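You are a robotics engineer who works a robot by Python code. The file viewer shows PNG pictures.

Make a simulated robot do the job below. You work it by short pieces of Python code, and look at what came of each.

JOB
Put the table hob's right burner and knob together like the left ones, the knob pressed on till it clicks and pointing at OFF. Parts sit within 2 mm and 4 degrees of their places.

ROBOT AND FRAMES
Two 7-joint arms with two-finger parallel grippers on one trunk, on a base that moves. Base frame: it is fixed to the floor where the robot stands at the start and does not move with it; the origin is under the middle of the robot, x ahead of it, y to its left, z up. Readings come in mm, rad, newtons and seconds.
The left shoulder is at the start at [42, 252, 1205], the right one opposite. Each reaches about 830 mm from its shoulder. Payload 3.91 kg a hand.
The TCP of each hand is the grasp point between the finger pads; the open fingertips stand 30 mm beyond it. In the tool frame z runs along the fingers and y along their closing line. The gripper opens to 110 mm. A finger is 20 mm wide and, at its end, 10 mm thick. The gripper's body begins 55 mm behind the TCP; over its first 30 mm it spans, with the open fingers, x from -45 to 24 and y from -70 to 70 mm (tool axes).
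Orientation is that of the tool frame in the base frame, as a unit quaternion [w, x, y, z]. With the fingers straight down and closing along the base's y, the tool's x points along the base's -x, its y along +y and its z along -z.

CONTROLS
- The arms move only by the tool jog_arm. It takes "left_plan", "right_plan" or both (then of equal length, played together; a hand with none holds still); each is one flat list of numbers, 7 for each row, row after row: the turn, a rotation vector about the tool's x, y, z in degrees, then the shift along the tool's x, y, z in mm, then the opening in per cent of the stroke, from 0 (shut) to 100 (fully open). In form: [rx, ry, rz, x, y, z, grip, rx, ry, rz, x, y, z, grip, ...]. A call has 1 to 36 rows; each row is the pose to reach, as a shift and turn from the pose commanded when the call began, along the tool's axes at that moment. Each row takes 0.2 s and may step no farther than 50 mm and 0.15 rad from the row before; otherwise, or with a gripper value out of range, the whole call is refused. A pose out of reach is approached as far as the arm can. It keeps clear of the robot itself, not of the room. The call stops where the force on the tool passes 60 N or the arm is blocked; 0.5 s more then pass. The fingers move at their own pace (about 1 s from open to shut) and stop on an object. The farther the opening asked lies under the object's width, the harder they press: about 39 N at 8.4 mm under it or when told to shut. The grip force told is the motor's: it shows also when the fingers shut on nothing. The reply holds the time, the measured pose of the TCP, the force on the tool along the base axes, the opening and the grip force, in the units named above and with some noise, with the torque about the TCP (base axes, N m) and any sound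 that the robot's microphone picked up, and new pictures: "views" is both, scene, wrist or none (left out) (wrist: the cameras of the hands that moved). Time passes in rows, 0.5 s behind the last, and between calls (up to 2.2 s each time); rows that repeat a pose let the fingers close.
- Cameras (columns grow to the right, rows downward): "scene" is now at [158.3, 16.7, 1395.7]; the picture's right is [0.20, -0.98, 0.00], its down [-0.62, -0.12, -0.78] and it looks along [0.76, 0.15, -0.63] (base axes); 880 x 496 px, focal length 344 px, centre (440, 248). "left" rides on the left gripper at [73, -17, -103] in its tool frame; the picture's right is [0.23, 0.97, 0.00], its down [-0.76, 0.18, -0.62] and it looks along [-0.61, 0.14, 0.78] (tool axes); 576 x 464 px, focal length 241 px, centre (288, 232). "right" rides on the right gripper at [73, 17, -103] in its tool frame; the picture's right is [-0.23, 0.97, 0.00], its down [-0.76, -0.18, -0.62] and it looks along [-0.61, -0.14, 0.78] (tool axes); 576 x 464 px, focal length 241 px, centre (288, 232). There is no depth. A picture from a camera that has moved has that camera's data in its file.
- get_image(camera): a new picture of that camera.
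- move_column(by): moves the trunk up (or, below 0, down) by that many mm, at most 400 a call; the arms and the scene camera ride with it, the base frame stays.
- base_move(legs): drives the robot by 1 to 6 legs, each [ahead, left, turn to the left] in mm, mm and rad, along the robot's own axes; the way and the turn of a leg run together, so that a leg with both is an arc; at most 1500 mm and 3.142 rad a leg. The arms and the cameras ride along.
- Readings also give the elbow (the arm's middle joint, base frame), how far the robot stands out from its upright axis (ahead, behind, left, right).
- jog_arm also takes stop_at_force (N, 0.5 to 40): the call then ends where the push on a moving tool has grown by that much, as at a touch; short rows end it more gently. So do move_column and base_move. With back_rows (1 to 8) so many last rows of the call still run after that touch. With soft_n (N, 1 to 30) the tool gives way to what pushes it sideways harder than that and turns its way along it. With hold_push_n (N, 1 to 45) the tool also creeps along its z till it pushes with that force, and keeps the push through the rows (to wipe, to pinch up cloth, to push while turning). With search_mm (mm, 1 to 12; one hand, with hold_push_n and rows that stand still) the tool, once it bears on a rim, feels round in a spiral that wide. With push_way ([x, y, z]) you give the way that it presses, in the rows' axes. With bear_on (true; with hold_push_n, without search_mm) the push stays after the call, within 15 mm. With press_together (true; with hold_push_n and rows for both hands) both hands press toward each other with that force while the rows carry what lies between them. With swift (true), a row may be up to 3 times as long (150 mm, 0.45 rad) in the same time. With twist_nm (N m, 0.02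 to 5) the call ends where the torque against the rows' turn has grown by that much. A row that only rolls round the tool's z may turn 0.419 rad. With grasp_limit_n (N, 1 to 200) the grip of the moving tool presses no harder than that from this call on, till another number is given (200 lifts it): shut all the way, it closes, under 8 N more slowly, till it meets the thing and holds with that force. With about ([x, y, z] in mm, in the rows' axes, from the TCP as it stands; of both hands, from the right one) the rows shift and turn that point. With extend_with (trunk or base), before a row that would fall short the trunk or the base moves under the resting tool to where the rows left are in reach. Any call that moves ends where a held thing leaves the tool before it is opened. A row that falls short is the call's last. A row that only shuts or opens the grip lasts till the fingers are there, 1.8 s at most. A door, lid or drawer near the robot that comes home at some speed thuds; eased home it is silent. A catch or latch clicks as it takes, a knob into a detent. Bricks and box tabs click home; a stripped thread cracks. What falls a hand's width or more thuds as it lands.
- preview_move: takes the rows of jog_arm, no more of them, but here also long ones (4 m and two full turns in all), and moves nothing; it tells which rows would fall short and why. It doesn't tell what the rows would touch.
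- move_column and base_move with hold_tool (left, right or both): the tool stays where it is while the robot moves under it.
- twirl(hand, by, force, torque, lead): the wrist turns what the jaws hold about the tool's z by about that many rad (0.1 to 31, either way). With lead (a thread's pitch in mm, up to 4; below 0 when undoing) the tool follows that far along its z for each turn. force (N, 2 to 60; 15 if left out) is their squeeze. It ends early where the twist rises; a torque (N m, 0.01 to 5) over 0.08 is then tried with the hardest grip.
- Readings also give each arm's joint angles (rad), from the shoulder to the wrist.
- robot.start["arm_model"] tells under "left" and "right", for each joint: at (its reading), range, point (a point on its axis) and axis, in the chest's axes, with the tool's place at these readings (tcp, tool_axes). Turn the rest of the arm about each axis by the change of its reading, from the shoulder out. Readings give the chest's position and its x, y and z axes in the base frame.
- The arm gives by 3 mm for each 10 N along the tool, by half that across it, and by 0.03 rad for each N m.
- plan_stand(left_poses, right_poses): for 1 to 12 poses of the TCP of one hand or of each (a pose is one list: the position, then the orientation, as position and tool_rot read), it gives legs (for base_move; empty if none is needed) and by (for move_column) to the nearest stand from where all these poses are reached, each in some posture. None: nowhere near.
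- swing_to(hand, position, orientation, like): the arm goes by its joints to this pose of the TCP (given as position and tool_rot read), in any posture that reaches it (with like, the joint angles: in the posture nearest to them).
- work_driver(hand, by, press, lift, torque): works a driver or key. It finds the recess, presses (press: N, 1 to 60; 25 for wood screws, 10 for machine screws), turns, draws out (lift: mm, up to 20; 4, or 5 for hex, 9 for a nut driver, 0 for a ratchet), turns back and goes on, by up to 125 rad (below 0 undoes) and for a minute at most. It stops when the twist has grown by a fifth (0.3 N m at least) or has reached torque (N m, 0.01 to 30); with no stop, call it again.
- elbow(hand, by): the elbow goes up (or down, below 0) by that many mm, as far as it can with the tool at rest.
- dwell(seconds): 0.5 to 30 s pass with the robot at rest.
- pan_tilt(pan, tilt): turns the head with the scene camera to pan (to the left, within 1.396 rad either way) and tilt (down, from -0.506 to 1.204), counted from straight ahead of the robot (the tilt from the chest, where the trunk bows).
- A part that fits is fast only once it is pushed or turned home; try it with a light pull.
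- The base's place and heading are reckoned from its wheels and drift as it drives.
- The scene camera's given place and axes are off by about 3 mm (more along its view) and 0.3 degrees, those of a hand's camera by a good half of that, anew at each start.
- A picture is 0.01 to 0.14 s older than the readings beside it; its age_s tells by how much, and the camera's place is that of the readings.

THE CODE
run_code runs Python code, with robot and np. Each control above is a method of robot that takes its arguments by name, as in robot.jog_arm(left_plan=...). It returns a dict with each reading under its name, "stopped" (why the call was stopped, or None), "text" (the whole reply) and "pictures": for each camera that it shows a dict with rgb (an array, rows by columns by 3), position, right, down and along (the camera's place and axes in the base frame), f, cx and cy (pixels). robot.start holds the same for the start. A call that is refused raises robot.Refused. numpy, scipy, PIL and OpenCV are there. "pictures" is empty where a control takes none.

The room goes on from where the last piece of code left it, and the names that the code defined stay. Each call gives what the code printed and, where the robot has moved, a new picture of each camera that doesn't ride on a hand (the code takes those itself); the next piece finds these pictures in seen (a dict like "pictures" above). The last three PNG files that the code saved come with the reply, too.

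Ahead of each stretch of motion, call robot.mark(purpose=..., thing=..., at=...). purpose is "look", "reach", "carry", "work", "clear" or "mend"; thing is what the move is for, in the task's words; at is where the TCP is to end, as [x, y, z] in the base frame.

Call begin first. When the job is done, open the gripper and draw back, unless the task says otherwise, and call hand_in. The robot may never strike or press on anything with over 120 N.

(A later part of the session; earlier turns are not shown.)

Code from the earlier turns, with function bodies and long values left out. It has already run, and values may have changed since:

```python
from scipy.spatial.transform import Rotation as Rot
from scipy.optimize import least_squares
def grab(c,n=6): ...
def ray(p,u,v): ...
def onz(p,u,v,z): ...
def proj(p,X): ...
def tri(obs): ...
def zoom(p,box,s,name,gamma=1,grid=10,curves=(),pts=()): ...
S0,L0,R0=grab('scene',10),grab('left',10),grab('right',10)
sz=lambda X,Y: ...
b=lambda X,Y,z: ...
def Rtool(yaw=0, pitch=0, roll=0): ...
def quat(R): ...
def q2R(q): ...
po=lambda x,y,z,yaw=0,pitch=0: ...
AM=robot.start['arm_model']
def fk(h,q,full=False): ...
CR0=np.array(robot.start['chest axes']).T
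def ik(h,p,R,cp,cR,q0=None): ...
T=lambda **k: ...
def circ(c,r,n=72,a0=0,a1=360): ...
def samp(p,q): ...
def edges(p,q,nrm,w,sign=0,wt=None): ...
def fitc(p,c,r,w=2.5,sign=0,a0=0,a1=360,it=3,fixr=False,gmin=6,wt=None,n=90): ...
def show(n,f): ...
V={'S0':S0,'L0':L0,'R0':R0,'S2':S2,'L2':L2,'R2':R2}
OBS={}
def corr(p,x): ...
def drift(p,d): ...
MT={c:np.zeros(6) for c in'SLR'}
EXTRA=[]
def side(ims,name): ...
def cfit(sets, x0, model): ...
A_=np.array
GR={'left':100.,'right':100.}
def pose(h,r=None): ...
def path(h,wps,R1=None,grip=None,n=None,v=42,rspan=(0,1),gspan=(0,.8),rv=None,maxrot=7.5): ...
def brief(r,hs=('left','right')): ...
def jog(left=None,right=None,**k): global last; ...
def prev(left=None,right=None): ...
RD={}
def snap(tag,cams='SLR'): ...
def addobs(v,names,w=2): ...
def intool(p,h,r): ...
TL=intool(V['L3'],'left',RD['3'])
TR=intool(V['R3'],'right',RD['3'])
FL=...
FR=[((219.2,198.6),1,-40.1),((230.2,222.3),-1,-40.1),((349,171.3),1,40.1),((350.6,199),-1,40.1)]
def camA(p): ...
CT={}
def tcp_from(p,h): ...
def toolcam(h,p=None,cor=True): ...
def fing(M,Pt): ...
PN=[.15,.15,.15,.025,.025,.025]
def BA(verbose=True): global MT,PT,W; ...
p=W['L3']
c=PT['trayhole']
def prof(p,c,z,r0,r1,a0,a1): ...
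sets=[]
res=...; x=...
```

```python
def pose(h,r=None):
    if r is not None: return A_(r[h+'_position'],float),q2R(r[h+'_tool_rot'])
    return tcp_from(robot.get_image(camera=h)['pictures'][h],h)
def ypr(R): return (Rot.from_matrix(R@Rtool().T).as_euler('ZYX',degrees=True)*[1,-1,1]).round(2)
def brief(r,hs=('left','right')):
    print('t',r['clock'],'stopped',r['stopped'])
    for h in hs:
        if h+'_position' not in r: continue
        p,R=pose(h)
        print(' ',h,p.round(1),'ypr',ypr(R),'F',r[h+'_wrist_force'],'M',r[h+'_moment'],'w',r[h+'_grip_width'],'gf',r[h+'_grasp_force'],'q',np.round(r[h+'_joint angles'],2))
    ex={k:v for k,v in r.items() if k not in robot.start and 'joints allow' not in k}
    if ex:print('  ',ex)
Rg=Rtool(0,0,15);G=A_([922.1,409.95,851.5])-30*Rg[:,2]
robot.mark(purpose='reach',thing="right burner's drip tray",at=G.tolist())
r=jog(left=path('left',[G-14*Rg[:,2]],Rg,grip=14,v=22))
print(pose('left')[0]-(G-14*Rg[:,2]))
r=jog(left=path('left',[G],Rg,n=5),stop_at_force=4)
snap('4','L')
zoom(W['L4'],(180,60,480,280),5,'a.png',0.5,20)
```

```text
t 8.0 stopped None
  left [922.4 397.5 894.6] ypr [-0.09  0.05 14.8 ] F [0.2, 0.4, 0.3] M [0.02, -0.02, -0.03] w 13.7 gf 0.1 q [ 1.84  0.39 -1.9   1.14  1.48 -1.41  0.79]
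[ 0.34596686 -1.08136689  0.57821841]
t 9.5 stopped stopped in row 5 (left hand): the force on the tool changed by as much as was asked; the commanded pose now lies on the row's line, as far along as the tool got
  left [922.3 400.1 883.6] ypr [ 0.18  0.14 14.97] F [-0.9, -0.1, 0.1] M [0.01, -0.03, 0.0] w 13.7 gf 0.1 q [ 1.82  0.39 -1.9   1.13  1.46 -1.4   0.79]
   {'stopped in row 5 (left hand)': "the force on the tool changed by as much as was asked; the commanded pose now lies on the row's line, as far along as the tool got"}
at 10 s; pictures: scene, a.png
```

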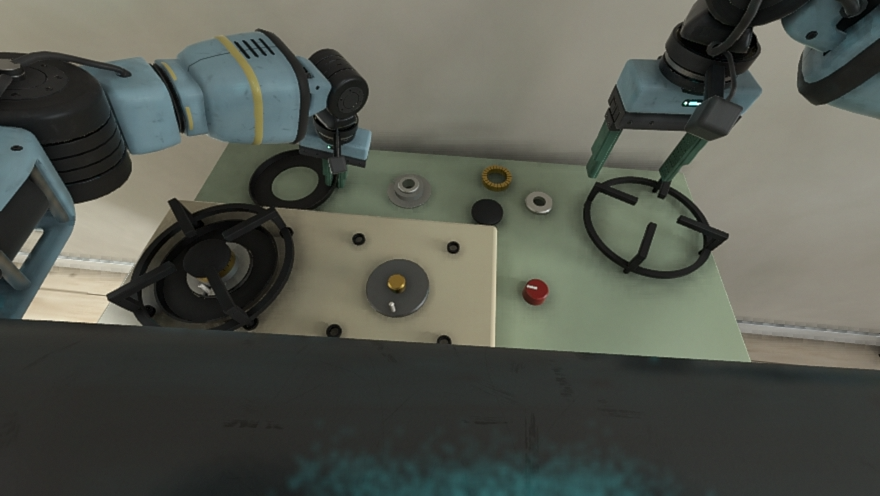

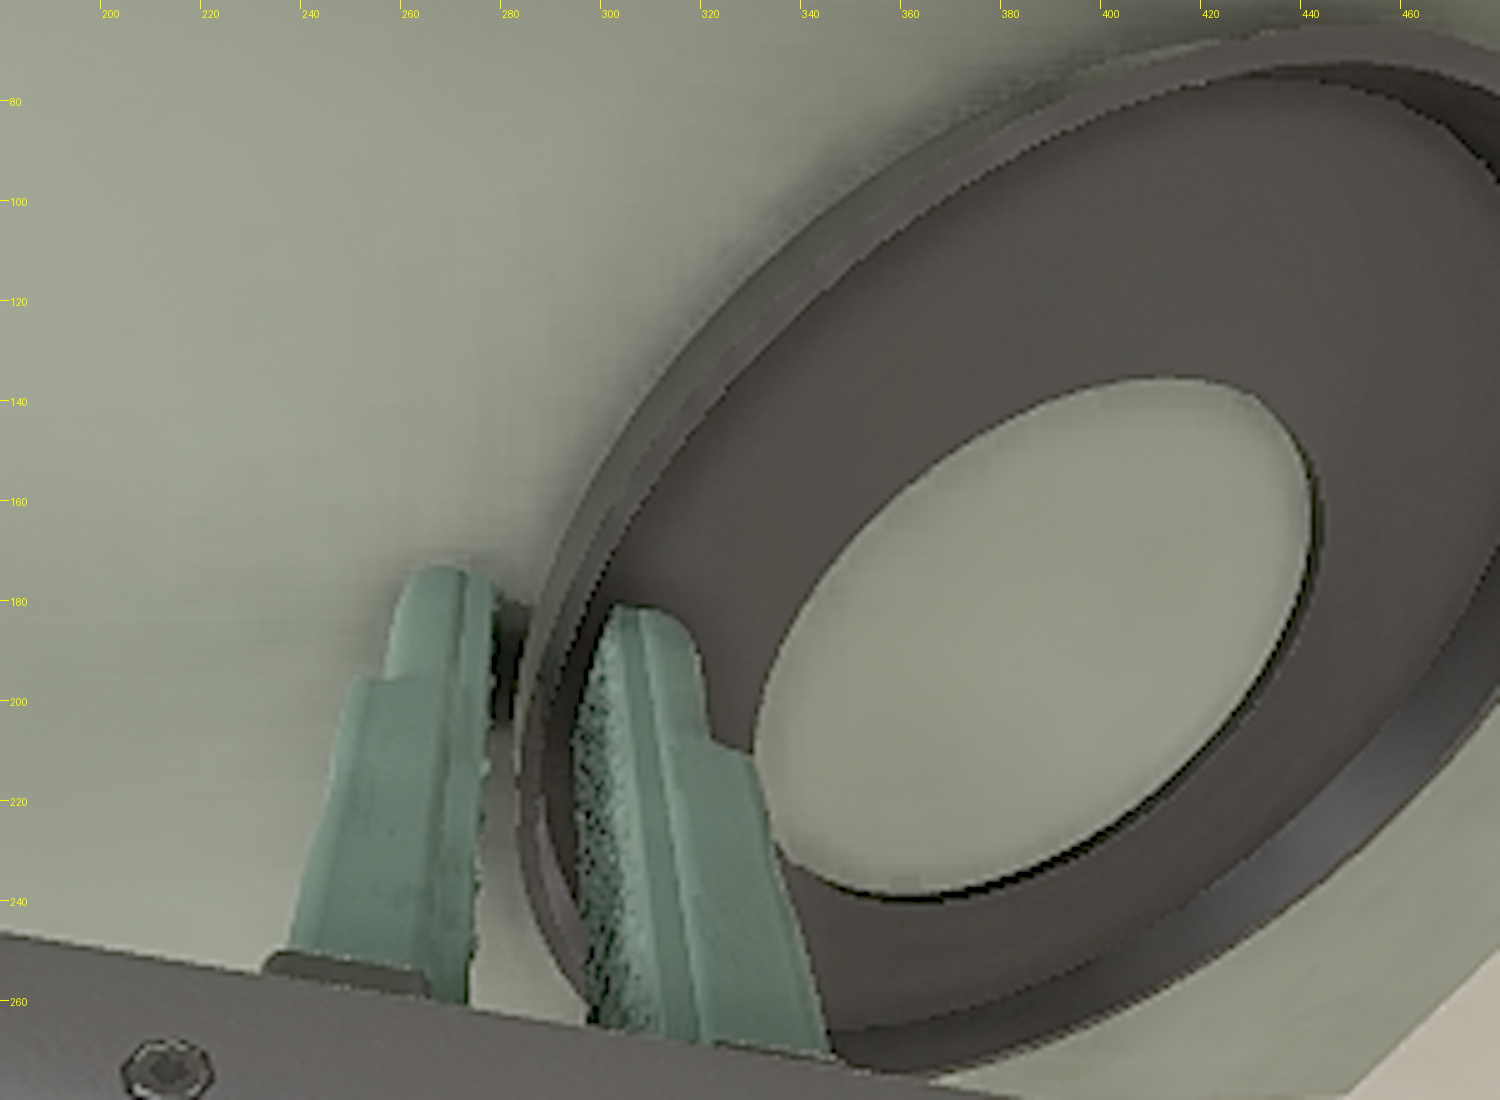

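```python
addobs('L4',['trayhole']);print(proj(W['L4'],PT['basehole']))
addobs('L4',['basehole'],3)
BA()
p=W['L4'];c=PT['trayhole']
for z in(847.5,848.5,849.5):
    show('hb',fitc(p,[c[0],c[1],z],45.5,2,-1));show('ob',fitc(p,[c[0],c[1],z],81.3,2,1,200,255,gmin=3,fixr=True))
zoom(p,(0,0,576,290),3,'a.png',0.5,20,curves=[circ([922.1,490,860],84.2),circ([922.1,490,847.7],81.3),circ([922.1,490,849.8],78.3)])
```

```text
trayhole L4 [922.4 489.7 848.2] r 45.38 n 66 res 0.12
[-85.89757207 166.29825777]
Traceback (most recent call last):
  File "code19", line 2, in <module>
    addobs('L4',['basehole'],3)
    ~~~~~~^^^^^^^^^^^^^^^^^^^^^
  File "code14", line 4, in addobs
    f=fitc(W[v],PT[n],RADS[n],w);show(n+' '+v,f);OBS[n,v]=f['uv']
  File "code9", line 28, in fitc
    s=least_squares(lambda x:np.hypot(X[:,0]-x[0],X[:,1]-x[1])-(r if fixr else x[2]),[c[0],c[1],r],loss='cauchy',f_scale=.3*sc)
  File "code9", line 28, in <lambda>
    s=least_squares(lambda x:np.hypot(X[:,0]-x[0],X[:,1]-x[1])-(r if fixr else x[2]),[c[0],c[1],r],loss='cauchy',f_scale=.3*sc)
                                      ~^^^^^
IndexError: too many indices for array: array is 1-dimensional, but 2 were indexed
at 10 s; pictures: none, as the robot has not moved
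```

```python
BA()
p=W['L4'];c=PT['trayhole']
sets4=[(W['L3'],e,k) for _,e,k in sets]
sets4.append((p,fitc(p,[c[0],c[1],849.8],45.5,2,-1,170,260,fixr=True)['e'],'ht'))
sets4.append((p,fitc(p,[c[0],c[1],848],45.5,2,-1,-10,120,fixr=True)['e'],'hb'))
sets4.append((p,fitc(p,[c[0],c[1],860],84.3,2,1,10,150,fixr=True)['e'],'ot'))
sets4.append((p,fitc(p,[c[0],c[1],849.8],78.3,2,-1,50,160,gmin=3,fixr=True)['e'],'ib'))
sets4.append((p,fitc(p,[c[0],c[1],848],81.3,2,1,200,255,gmin=3,fixr=True)['e'],'ob'))
x,res=cfit(sets4,[c[0],c[1],860,84.3,81.3,78.5,45.5,849.8,848,81],lambda x:{k:(A_([x[0],x[1],z]),r_) for k,z,r_ in[('ot',x[2],x[3]),('it',x[2],x[4]),('ib',x[7],x[5]),('ht',x[7],x[6]),('hb',x[8],x[6]),('ob',x[8],x[9])]})
print(x,res)
zoom(p,(200,40,576,290),5,'a.png',0.5,20,curves=[circ([x[0],x[1],x[2]],x[3]),circ([x[0],x[1],x[8]],x[9]),circ([x[0],x[1],x[7]],x[5])])
```

```text
{'S': array([-2.12, -0.07,  2.55, -0.04,  0.19, -0.09]), 'L': array([ 0.18,  0.73, -1.13, -0.09,  0.  ,  0.01]), 'R': array([ 2.33, -3.43, -0.25,  0.02, -0.25, -0.11])} drift [-1.07  4.85 -0.19] cost 32.0
basehole [914.4 261.  870. ] [0.4 0.3 0.6] maxres (0.15, 'L2')
bezel [896.3  11.9 855.3] [0.7 0.4 1. ] maxres (0.27, 'R2')
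cap [865.4 110.8 857.6] [0.5 0.4 0.8] maxres (0.22, 'S3')
jet [676.2 248.  935.2] [0.4 0.3 0.7] maxres (0.25, 'S0')
plate [676.6 248.  918.5] [0.4 0.4 0.8] maxres (0.34, 'R2')
sBL [752.8 317.7 919.5] [0.5 0.4 0.8] maxres (0.16, 'S0')
sBR [746.1 171.3 919.5] [0.4 0.4 0.6] maxres (0.27, 'R2')
sFL [606.8 324.5 919.9] [0.4 0.4 0.8] maxres (0.28, 'R0')
sFR [600.1 178.7 919.5] [0.5 0.4 1. ] maxres (0.1, 'L0')
trayhole [922.6 490.3 847.5] [0.4 0.6 0.7] maxres (0.18, 'L2')
fing [-0.   0.1  0.4  0.2 -0.4  0.  -0.4 -0.1  0.2 -0.5  0.2  0.5  0.3  0.4
  0.  -0.3 -0.  -0.4 -0.   0.  -0.  -0.4]
[922.11 489.6  860.7   83.93  80.96  77.65  45.47 851.07 848.12  80.61] 0.129
at 10 s; pictures: a.png
```

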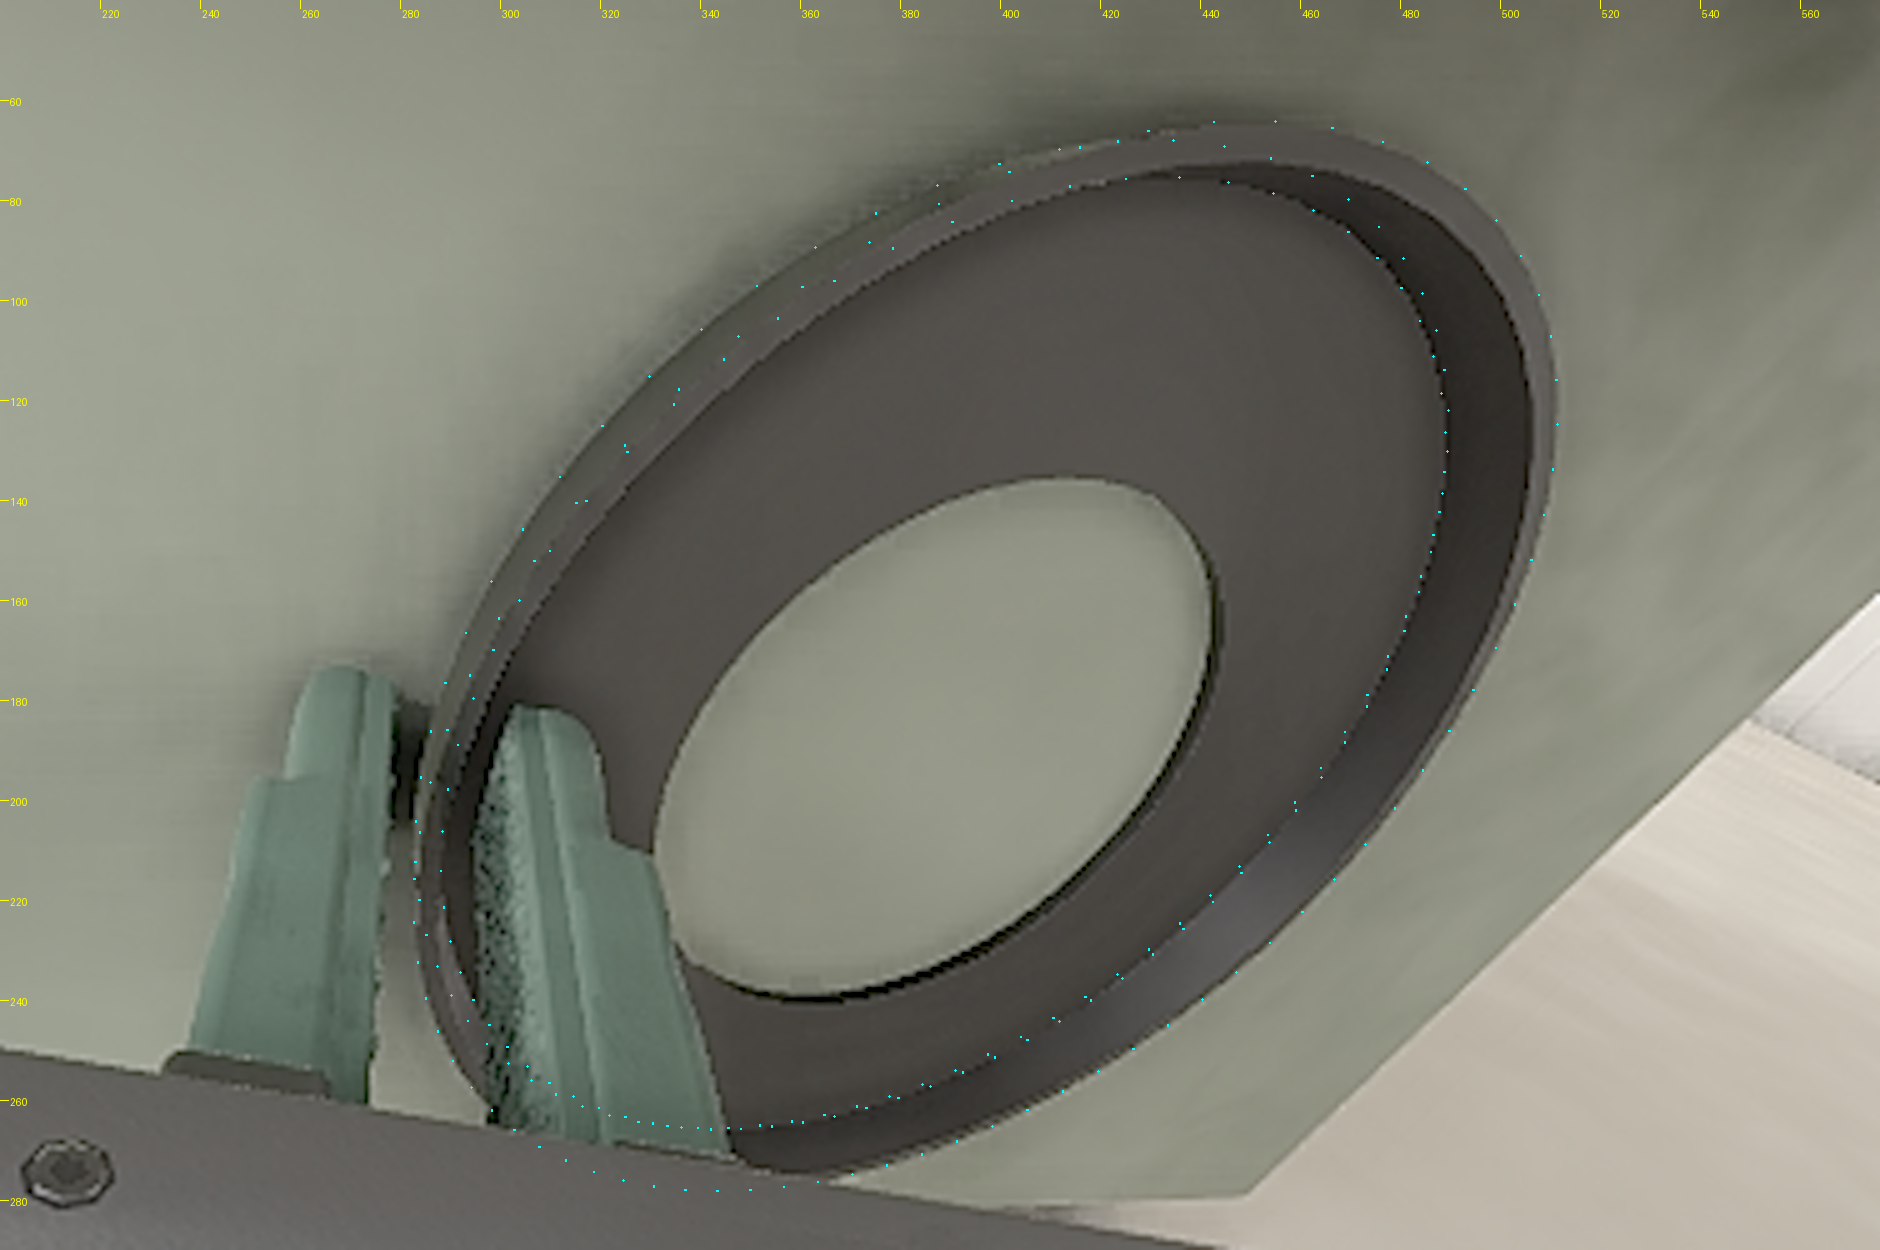

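```python
def rel(h,ds,grips=None,rots=None):
    p0,Rs=pose(h);ds=np.atleast_2d(A_(ds,float));n=len(ds)
    g=np.full(n,GR[h]) if grips is None else np.broadcast_to(A_(grips,float)/1.1,(n,))
    ro=np.zeros((n,3)) if rots is None else np.atleast_2d(A_(rots,float))@Rs
    return np.c_[ro,ds@Rs,g]
d=[0,1.7,-1.9]
r=jog(left=rel('left',[d]*4,[14,0,0,0]))
```

```text
t 10.6 stopped None
  left [923.7 402.1 883. ] ypr [ 0.18  0.1  14.81] F [0.1, 0.5, 2.7] M [-0.13, 0.06, -0.06] w 3.6 gf 38.7 q [ 1.82  0.4  -1.89  1.13  1.46 -1.4   0.78]
   {'left_mean force': [-0.33, -0.23, 3.98], 'right_mean force': [0.05, -0.13, 0.12]}
at 11 s; pictures: scene
```

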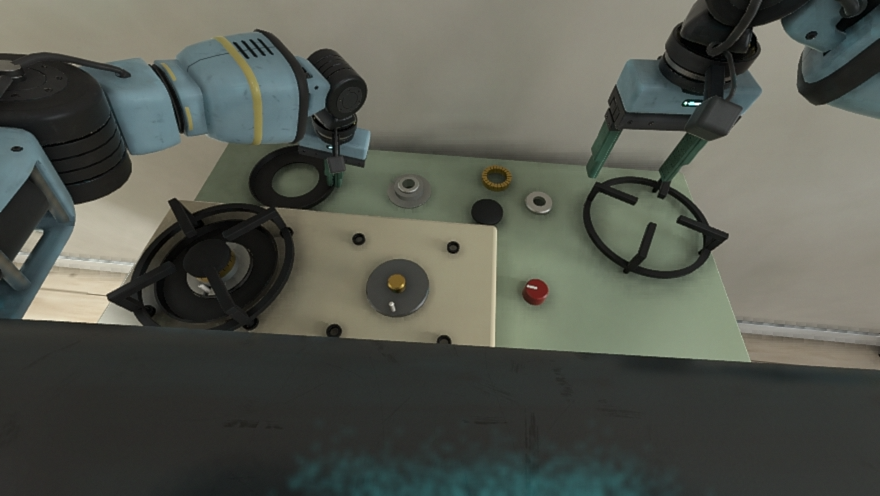

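```python
def fitpose(views,c,Rm,ws=(4,2.5,1.5,1.2),prior=None,fixrot=False):
    # views: list of (pic,[(z,r,a0,a1,sign)]) ; angles in the object's frame Rm
    c=A_(c,float);Rm=A_(Rm)
    for w in ws:
        D=[]
        for p,cs in views:
            H,Wd=p['rgb'].shape[:2]
            for z,r_,a0,a1,sg in cs:
                n=max(8,int((a1-a0)/3));X=circ([0,0,z],r_,n,a0,a1)
                q=proj(p,X@Rm.T+c);t=proj(p,circ([0,0,z],r_,n,a0+.1,a1+.1)@Rm.T+c)-q
                nr=np.c_[t[:,1],-t[:,0]];nr/=np.linalg.norm(nr,axis=1)[:,None]
                nr*=np.sign(((q-proj(p,Rm@[0,0,z]+c))*nr).sum(1))[:,None]
                e,g=edges(p,q,nr,w,*((sg,None) if np.isscalar(sg) else (0,sg)))
                ok=(g>4)&(e[:,0]>1)&(e[:,1]>1)&(e[:,0]<Wd-1)&(e[:,1]<H-1)
                D.append((p,X[ok],e[ok],nr[ok]))
        def f(x):
            R_=Rot.from_rotvec(Rm@[x[3],x[4],0],degrees=True).as_matrix()@Rm
            o=[((proj(p,X@R_.T+c+x[:3])-e)*nr).sum(1) for p,X,e,nr in D]
            return np.concatenate(o)
        if fixrot=='z': s=least_squares(lambda x:f(np.r_[x,0,0,0]),np.zeros(2),loss='cauchy',f_scale=w/4);x=np.r_[s.x,0,0,0]
        elif fixrot: s=least_squares(lambda x:f(np.r_[x,0,0]),np.zeros(3),loss='cauchy',f_scale=w/4);x=np.r_[s.x,0,0]
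        else: s=least_squares(f,np.zeros(5),loss='cauchy',f_scale=w/4);x=s.x
        Rm=Rot.from_rotvec(Rm@[x[3],x[4],0],degrees=True).as_matrix()@Rm;c=c+x[:3]
    print('pose',c.round(2),'tilt(n_x,n_y deg)',np.degrees(np.arcsin(Rm[:2,2])).round(2),'res',np.median(abs(s.fun)).round(2),'inl',(abs(s.fun)<.6).sum(),len(s.fun))
    return c,Rm
def curv(c,Rm,cs): return [circ([0,0,k[0]],k[1])@Rm.T+c for k in cs]
TRAY_L=[(12.6,83.9,10,150,1),(0,45.5,-10,120,-1),(3,45.5,170,260,-1),(3,77.65,50,160,-1),(0,80.6,200,250,1),(12.6,81,60,170,1)]
TRAY_S=[(12.6,83.9,0,110,1),(0,45.5,-30,110,-1),(3,45.5,150,260,-1)]
snap('5','SL')
Rm=Rot.from_euler('x',6,degrees=True).as_matrix();c=A_([923,409.5,848.3])+Rm@[0,80.6,0]
c,Rm=fitpose([(W['L5'],TRAY_L)],c,Rm,ws=(14,8,4,2,1.2))
fitpose([(W['L5'],TRAY_L),(W['S5'],TRAY_S)],c,Rm)
zoom(W['L5'],(200,20,576,300),4,'a.png',0.5,20,curves=curv(c,Rm,TRAY_L))
```

```text
pose [929.77 489.65 851.38] tilt(n_x,n_y deg) [-0.6 -2.5] res 0.13 inl 173 180
pose [929.76 489.53 851.39] tilt(n_x,n_y deg) [-0.49 -2.5 ] res 0.23 inl 200 275
at 11 s; pictures: a.png
```

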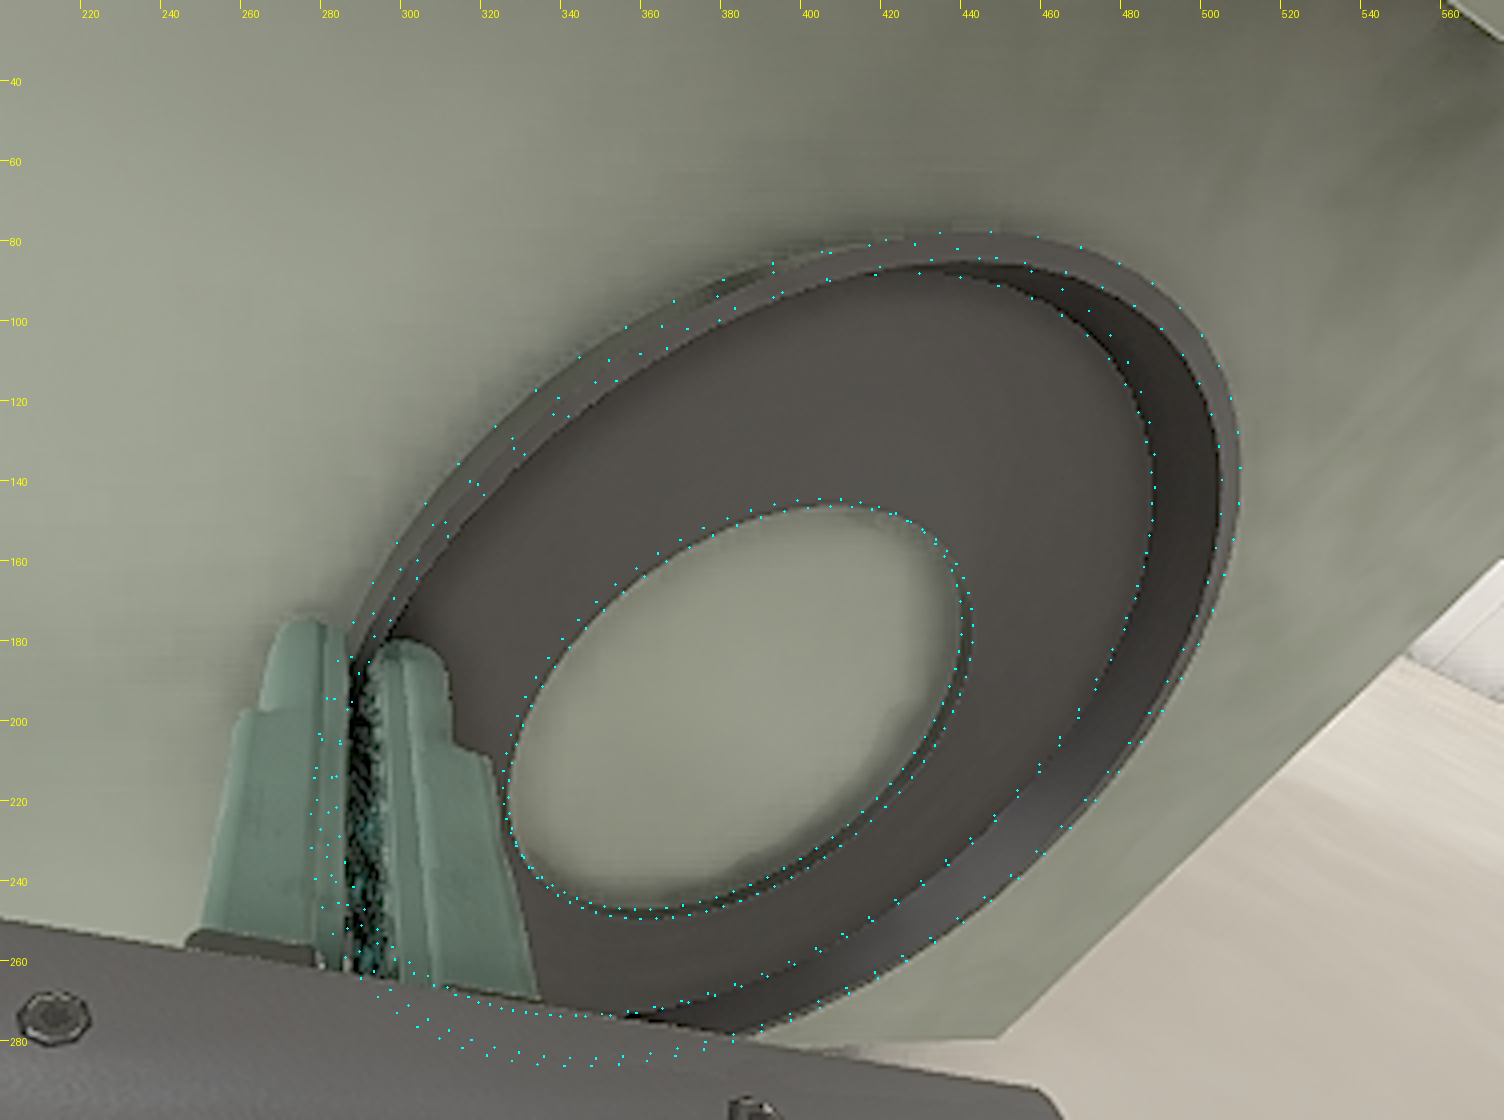

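```python
p0,Rh=pose('left');inh=(Rh.T@(c-p0),Rh.T@Rm)
R1=Rtool(0,0,13);T1=A_([676.6,248,957])-R1@inh[0];print(T1)
M=path('left',[p0+[0,-8,50],p0+[-20,-80,115],p0+[-120,-190,135],T1],R1,v=36)
print(len(M));r=prev(M)
if 'every row' in r['text']:
    robot.mark(purpose='carry',thing="right burner's drip tray",at=T1.tolist())
    r=jog(left=M);snap('6','SL')
    p0,Rh=pose('left');c,Rm=p0+Rh@inh[0],Rh@inh[1]
    c,Rm=fitpose([(W['L6'],TRAY_L)],c,Rm,ws=(8,4,2,1.2))
    zoom(W['L6'],(100,0,576,300),4,'a.png',0.6,20,curves=curv(c,Rm,TRAY_L)+[circ(PT['plate'],45.5),circ(PT['jet'],12)],pts=[PT[k] for k in('sFL','sFR','sBL','sBR')])
```

```text
[670.35795392 161.55600423 991.33472213]
18
every row is in reach
t 14.6 stopped None
  left [668.4 160.1 989.4] ypr [-1.000e-02 -3.900e-01  1.312e+01] F [0.5, 0.6, -1.3] M [-0.08, 0.01, 0.01] w 3.6 gf 39.2 q [ 1.98  0.08 -1.74  1.87  1.66 -1.62  1.78]
pose [674.29 246.64 955.18] tilt(n_x,n_y deg) [-0.19 -0.74] res 0.11 inl 159 164
at 15 s; pictures: scene, a.png
```

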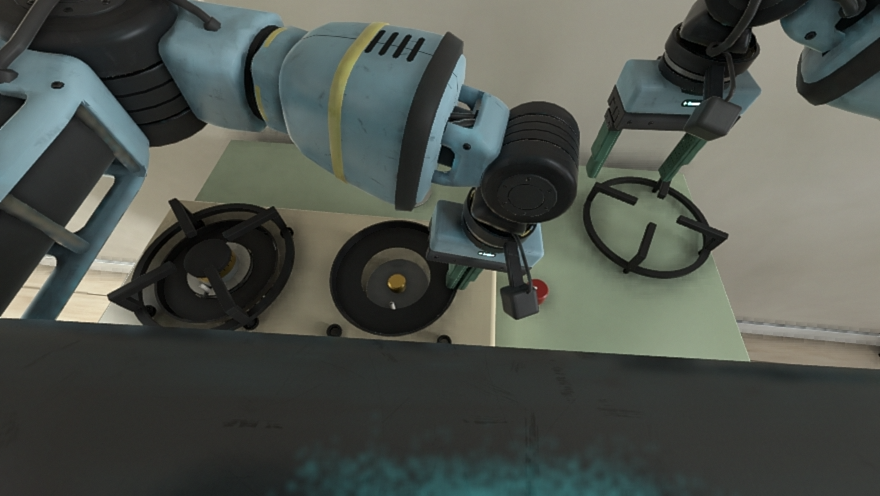

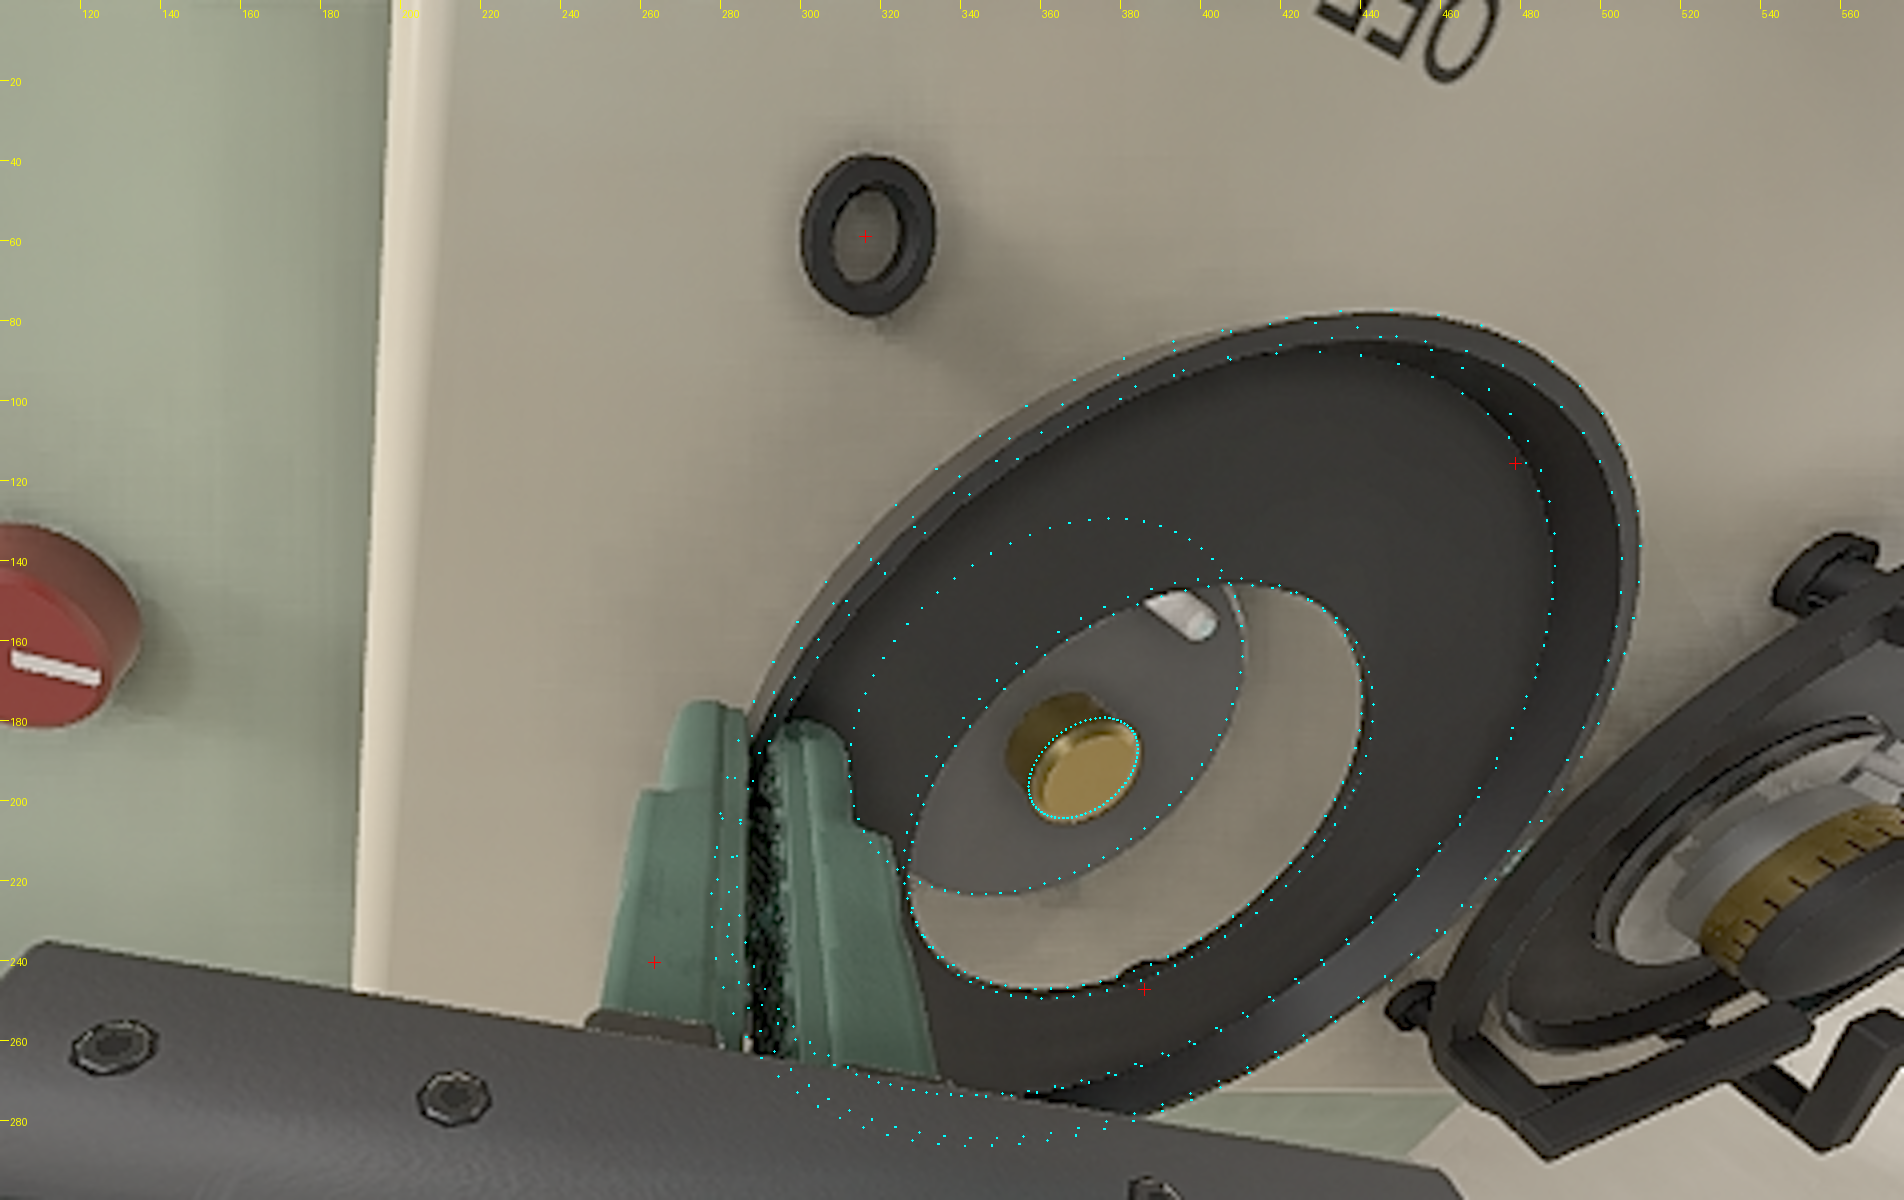

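```python
def level(Rm):
    n=Rm[:,2];return Rot.from_rotvec(np.cross(n,[0,0,1])).as_matrix()
def aim(h,c,Rm,tgt,dyaw=0,lev=True):
    p0,Rh=pose(h);D=Rot.from_euler('z',dyaw,degrees=True).as_matrix()@(level(Rm) if lev else np.eye(3))
    return A_(tgt,float)+D@(p0-c),D@Rh
def hold(h,c,Rm):
    p0,Rh=pose(h);return Rh.T@(c-p0),Rh.T@Rm
def held(h,i):
    p0,Rh=pose(h);return p0+Rh@i[0],Rh@i[1]
inh=hold('left',c,Rm);T1,R1=aim('left',c,Rm,[676.4,248,925])
robot.mark(purpose='carry',thing="right burner's drip tray",at=(T1-[0,0,8]).tolist())
r=jog(left=path('left',[T1],R1,n=4));snap('7','SL')
c,Rm=held('left',inh);print(c)
TL2=[k for k in TRAY_L if k[1]>50]
c,Rm=fitpose([(W['L7'],TL2)],c,Rm,ws=(2,1.2))
show('jet',fitc(W['L7'],PT['jet'],12,2,wt=[-1,0,1],a0=-20,a1=130))
zoom(W['L7'],(250,60,530,290),6,'a.png',0.6,20,curves=curv(c,Rm,TRAY_L[1:2])+[circ(PT['jet'],12)])
zoom(W['S7'],(325,220,475,350),8,'b.png',0.6,20)
```

```text
t 15.7 stopped None
  left [672.4 164.5 961.1] ypr [-0.05 -0.52 12.37] F [0.0, 0.6, -2.6] M [-0.14, 0.0, 0.0] w 3.6 gf 39.1 q [ 1.94  0.09 -1.79  1.86  1.6  -1.56  1.77]
[678.17881835 250.56349033 925.66983505]
pose [678.31 250.21 925.85] tilt(n_x,n_y deg) [ 0.14 -0.01] res 0.09 inl 82 91
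jet [679.1 252.7 935.2] r 10.52 n 90 res 0.04
at 16 s; pictures: scene, a.png, b.png
```

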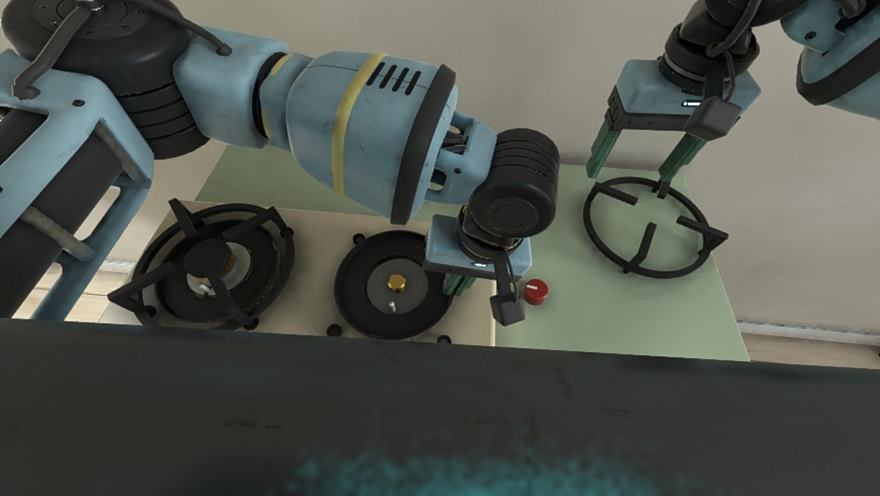

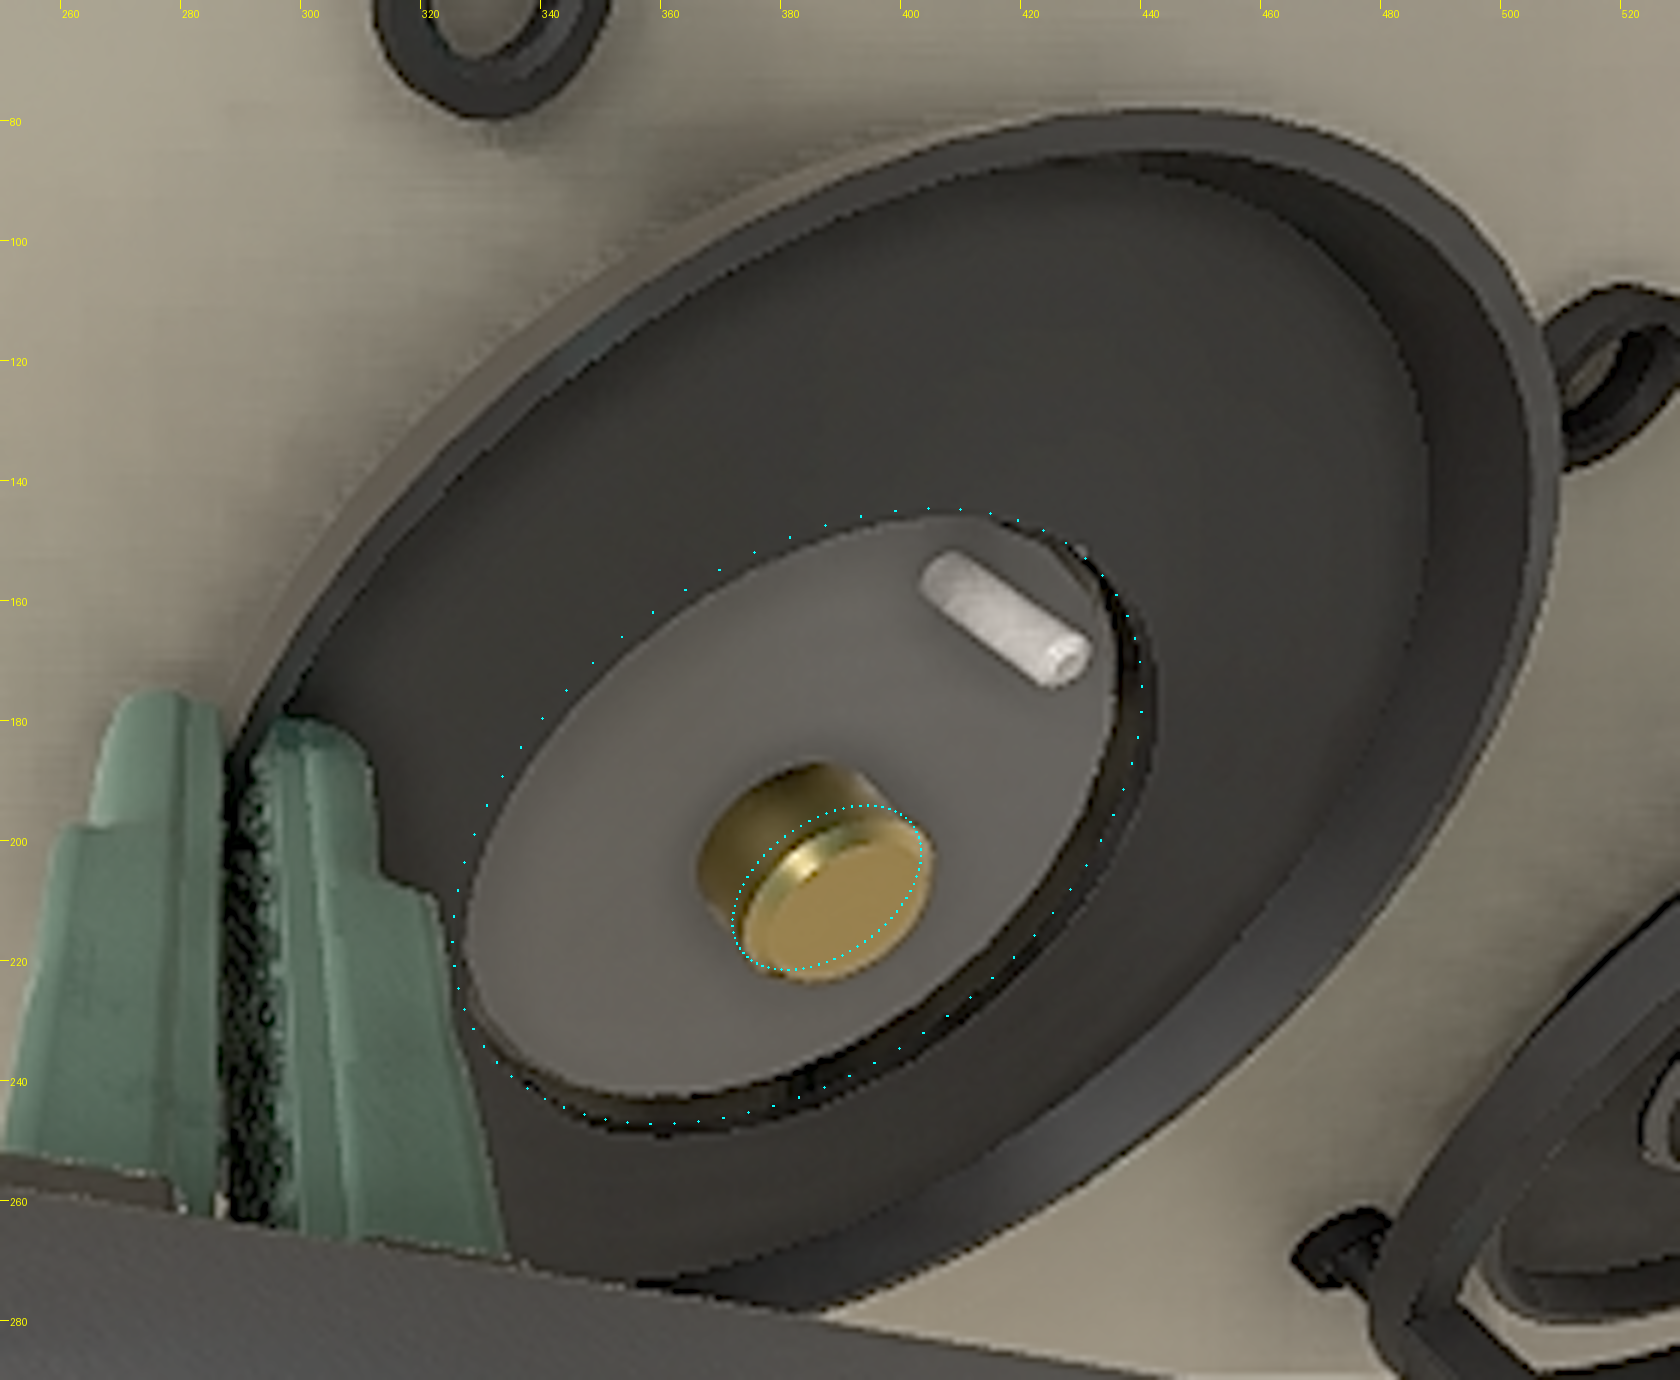

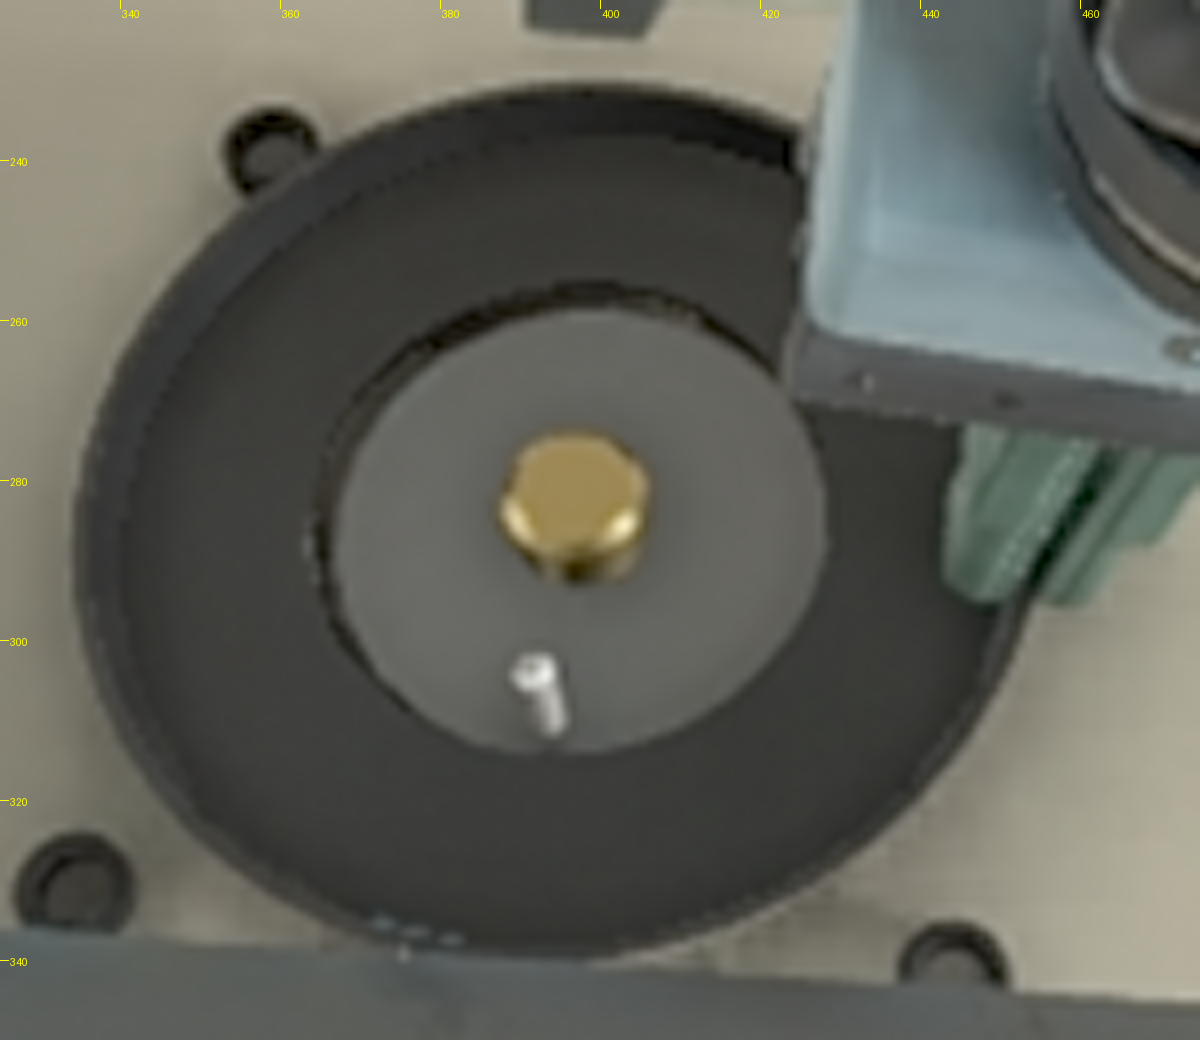

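```python
sets=[]
for v in('L6','L7'):
    p=W[v];J=PT['jet']
    f=fitc(p,[J[0],J[1],938],10.3,2,wt=[-1,0,1],a0=-20,a1=130,fixr=True);show(v+' jt',f);sets.append((p,f['e'],'jt'))
    f=fitc(p,[J[0],J[1],922],12,2.5,wt=[0,0,1],a0=170,a1=290,fixr=True);show(v+' jb',f);sets.append((p,f['e'],'jb'))
    f=fitc(p,[J[0],J[1],920],45,2,0,a0=0,a1=130,fixr=True);show(v+' pl',f);sets.append((p,f['e'],'pl'))
for v in('L2','R2','S2','S3'):
    p=W[v];az=np.degrees(np.arctan2(*(J-p['position'])[1::-1]))
    f=fitc(p,[J[0],J[1],920],45,2,0,a0=az-70,a1=az+70,fixr=True);show(v+' pl',f);sets.append((p,f['e'],'pl'))
    f=fitc(p,[J[0],J[1],917],45,2,0,a0=az+110,a1=az+250,fixr=True);show(v+' pb',f);sets.append((p,f['e'],'pb'))
x,res=cfit(sets,[676.4,248,938,10.3,922,920,45,917],lambda x:{k:(A_([x[0],x[1],z]),r_) for k,z,r_ in[('jt',x[2],x[3]),('jb',x[4],12),('pl',x[5],x[6]),('pb',x[7],x[6])]})
print(x,res)
print('ign top',tri([(W['L7'],427.7,169.7),(W['L6'],400.8,156),(W['S7'],391.7,303.9),(W['S2'],391.3,303.8),(W['L2'],179.7,25.3),(W['R2'],396.7,99.7)]))
print('ign bot',onz(W['L7'],408.3,157.3,922),onz(W['S7'],394,310,922))
for v in('S2','S3','S5','S6','S7'):print(v,V[v]['position'],V[v]['along'],fitc(W[v],PT['jet'],12,1.5)['c'].round(2))
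```

```text
L6 jt [676.6 248.2 938. ] r 10.3 n 90 res 0.11
L6 jb [677.2 249.1 922. ] r 12 n 90 res 0.11
L6 pl [677.5 249.  920. ] r 45 n 89 res 0.23
L7 jt [677.3 249.8 938. ] r 10.3 n 90 res 0.01
L7 jb [677.9 250.7 922. ] r 12 n 90 res 0.08
L7 pl [678.5 251.8 920. ] r 45 n 90 res 0.13
L2 pl [676.9 248.3 920. ] r 45 n 90 res 0.32
L2 pb [676.5 248.3 917. ] r 45 n 88 res 0.24
R2 pl [676.8 248.4 920. ] r 45 n 90 res 0.17
R2 pb [676.5 248.1 917. ] r 45 n 90 res 0.28
S2 pl [676.5 247.8 920. ] r 45 n 90 res 0.16
S2 pb [676.3 248.  917. ] r 45 n 81 res 0.27
S3 pl [676.4 247.8 920. ] r 45 n 90 res 0.15
S3 pb [676.2 247.9 917. ] r 45 n 81 res 0.34
[676.44 247.97 937.84  10.75 924.   921.79  44.35 914.36] 0.227
ign top (array([640. , 249.4, 945.1]), [array([-1.4, -0.9]), array([0.3, 0. ]), array([-0.4, -0.4]), array([-0.1, -0.2]), array([-0.5, -0.4]), array([ 0.3, -0.2])])
ign bot [642.03016069 253.79474791 922.        ] [640.01796935 248.40704102 922.        ]
S2 [ 470.7  175.1 1369.3] [ 0.5199  0.0301 -0.8537] [676.05 247.88 935.19]
S3 [ 470.4  175.1 1370. ] [ 0.5197  0.0301 -0.8538] [675.97 247.9  935.19]
S5 [ 470.6  175.  1369. ] [ 0.52    0.0301 -0.8536] [675.91 247.65 935.19]
S6 [ 470.5  175.3 1369.7] [ 0.5198  0.03   -0.8538] [676.05 247.69 935.19]
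S7 [ 470.6  175.3 1369.7] [ 0.5197  0.03   -0.8538] [675.73 247.63 935.19]
at 16 s; pictures: none, as the robot has not moved
```

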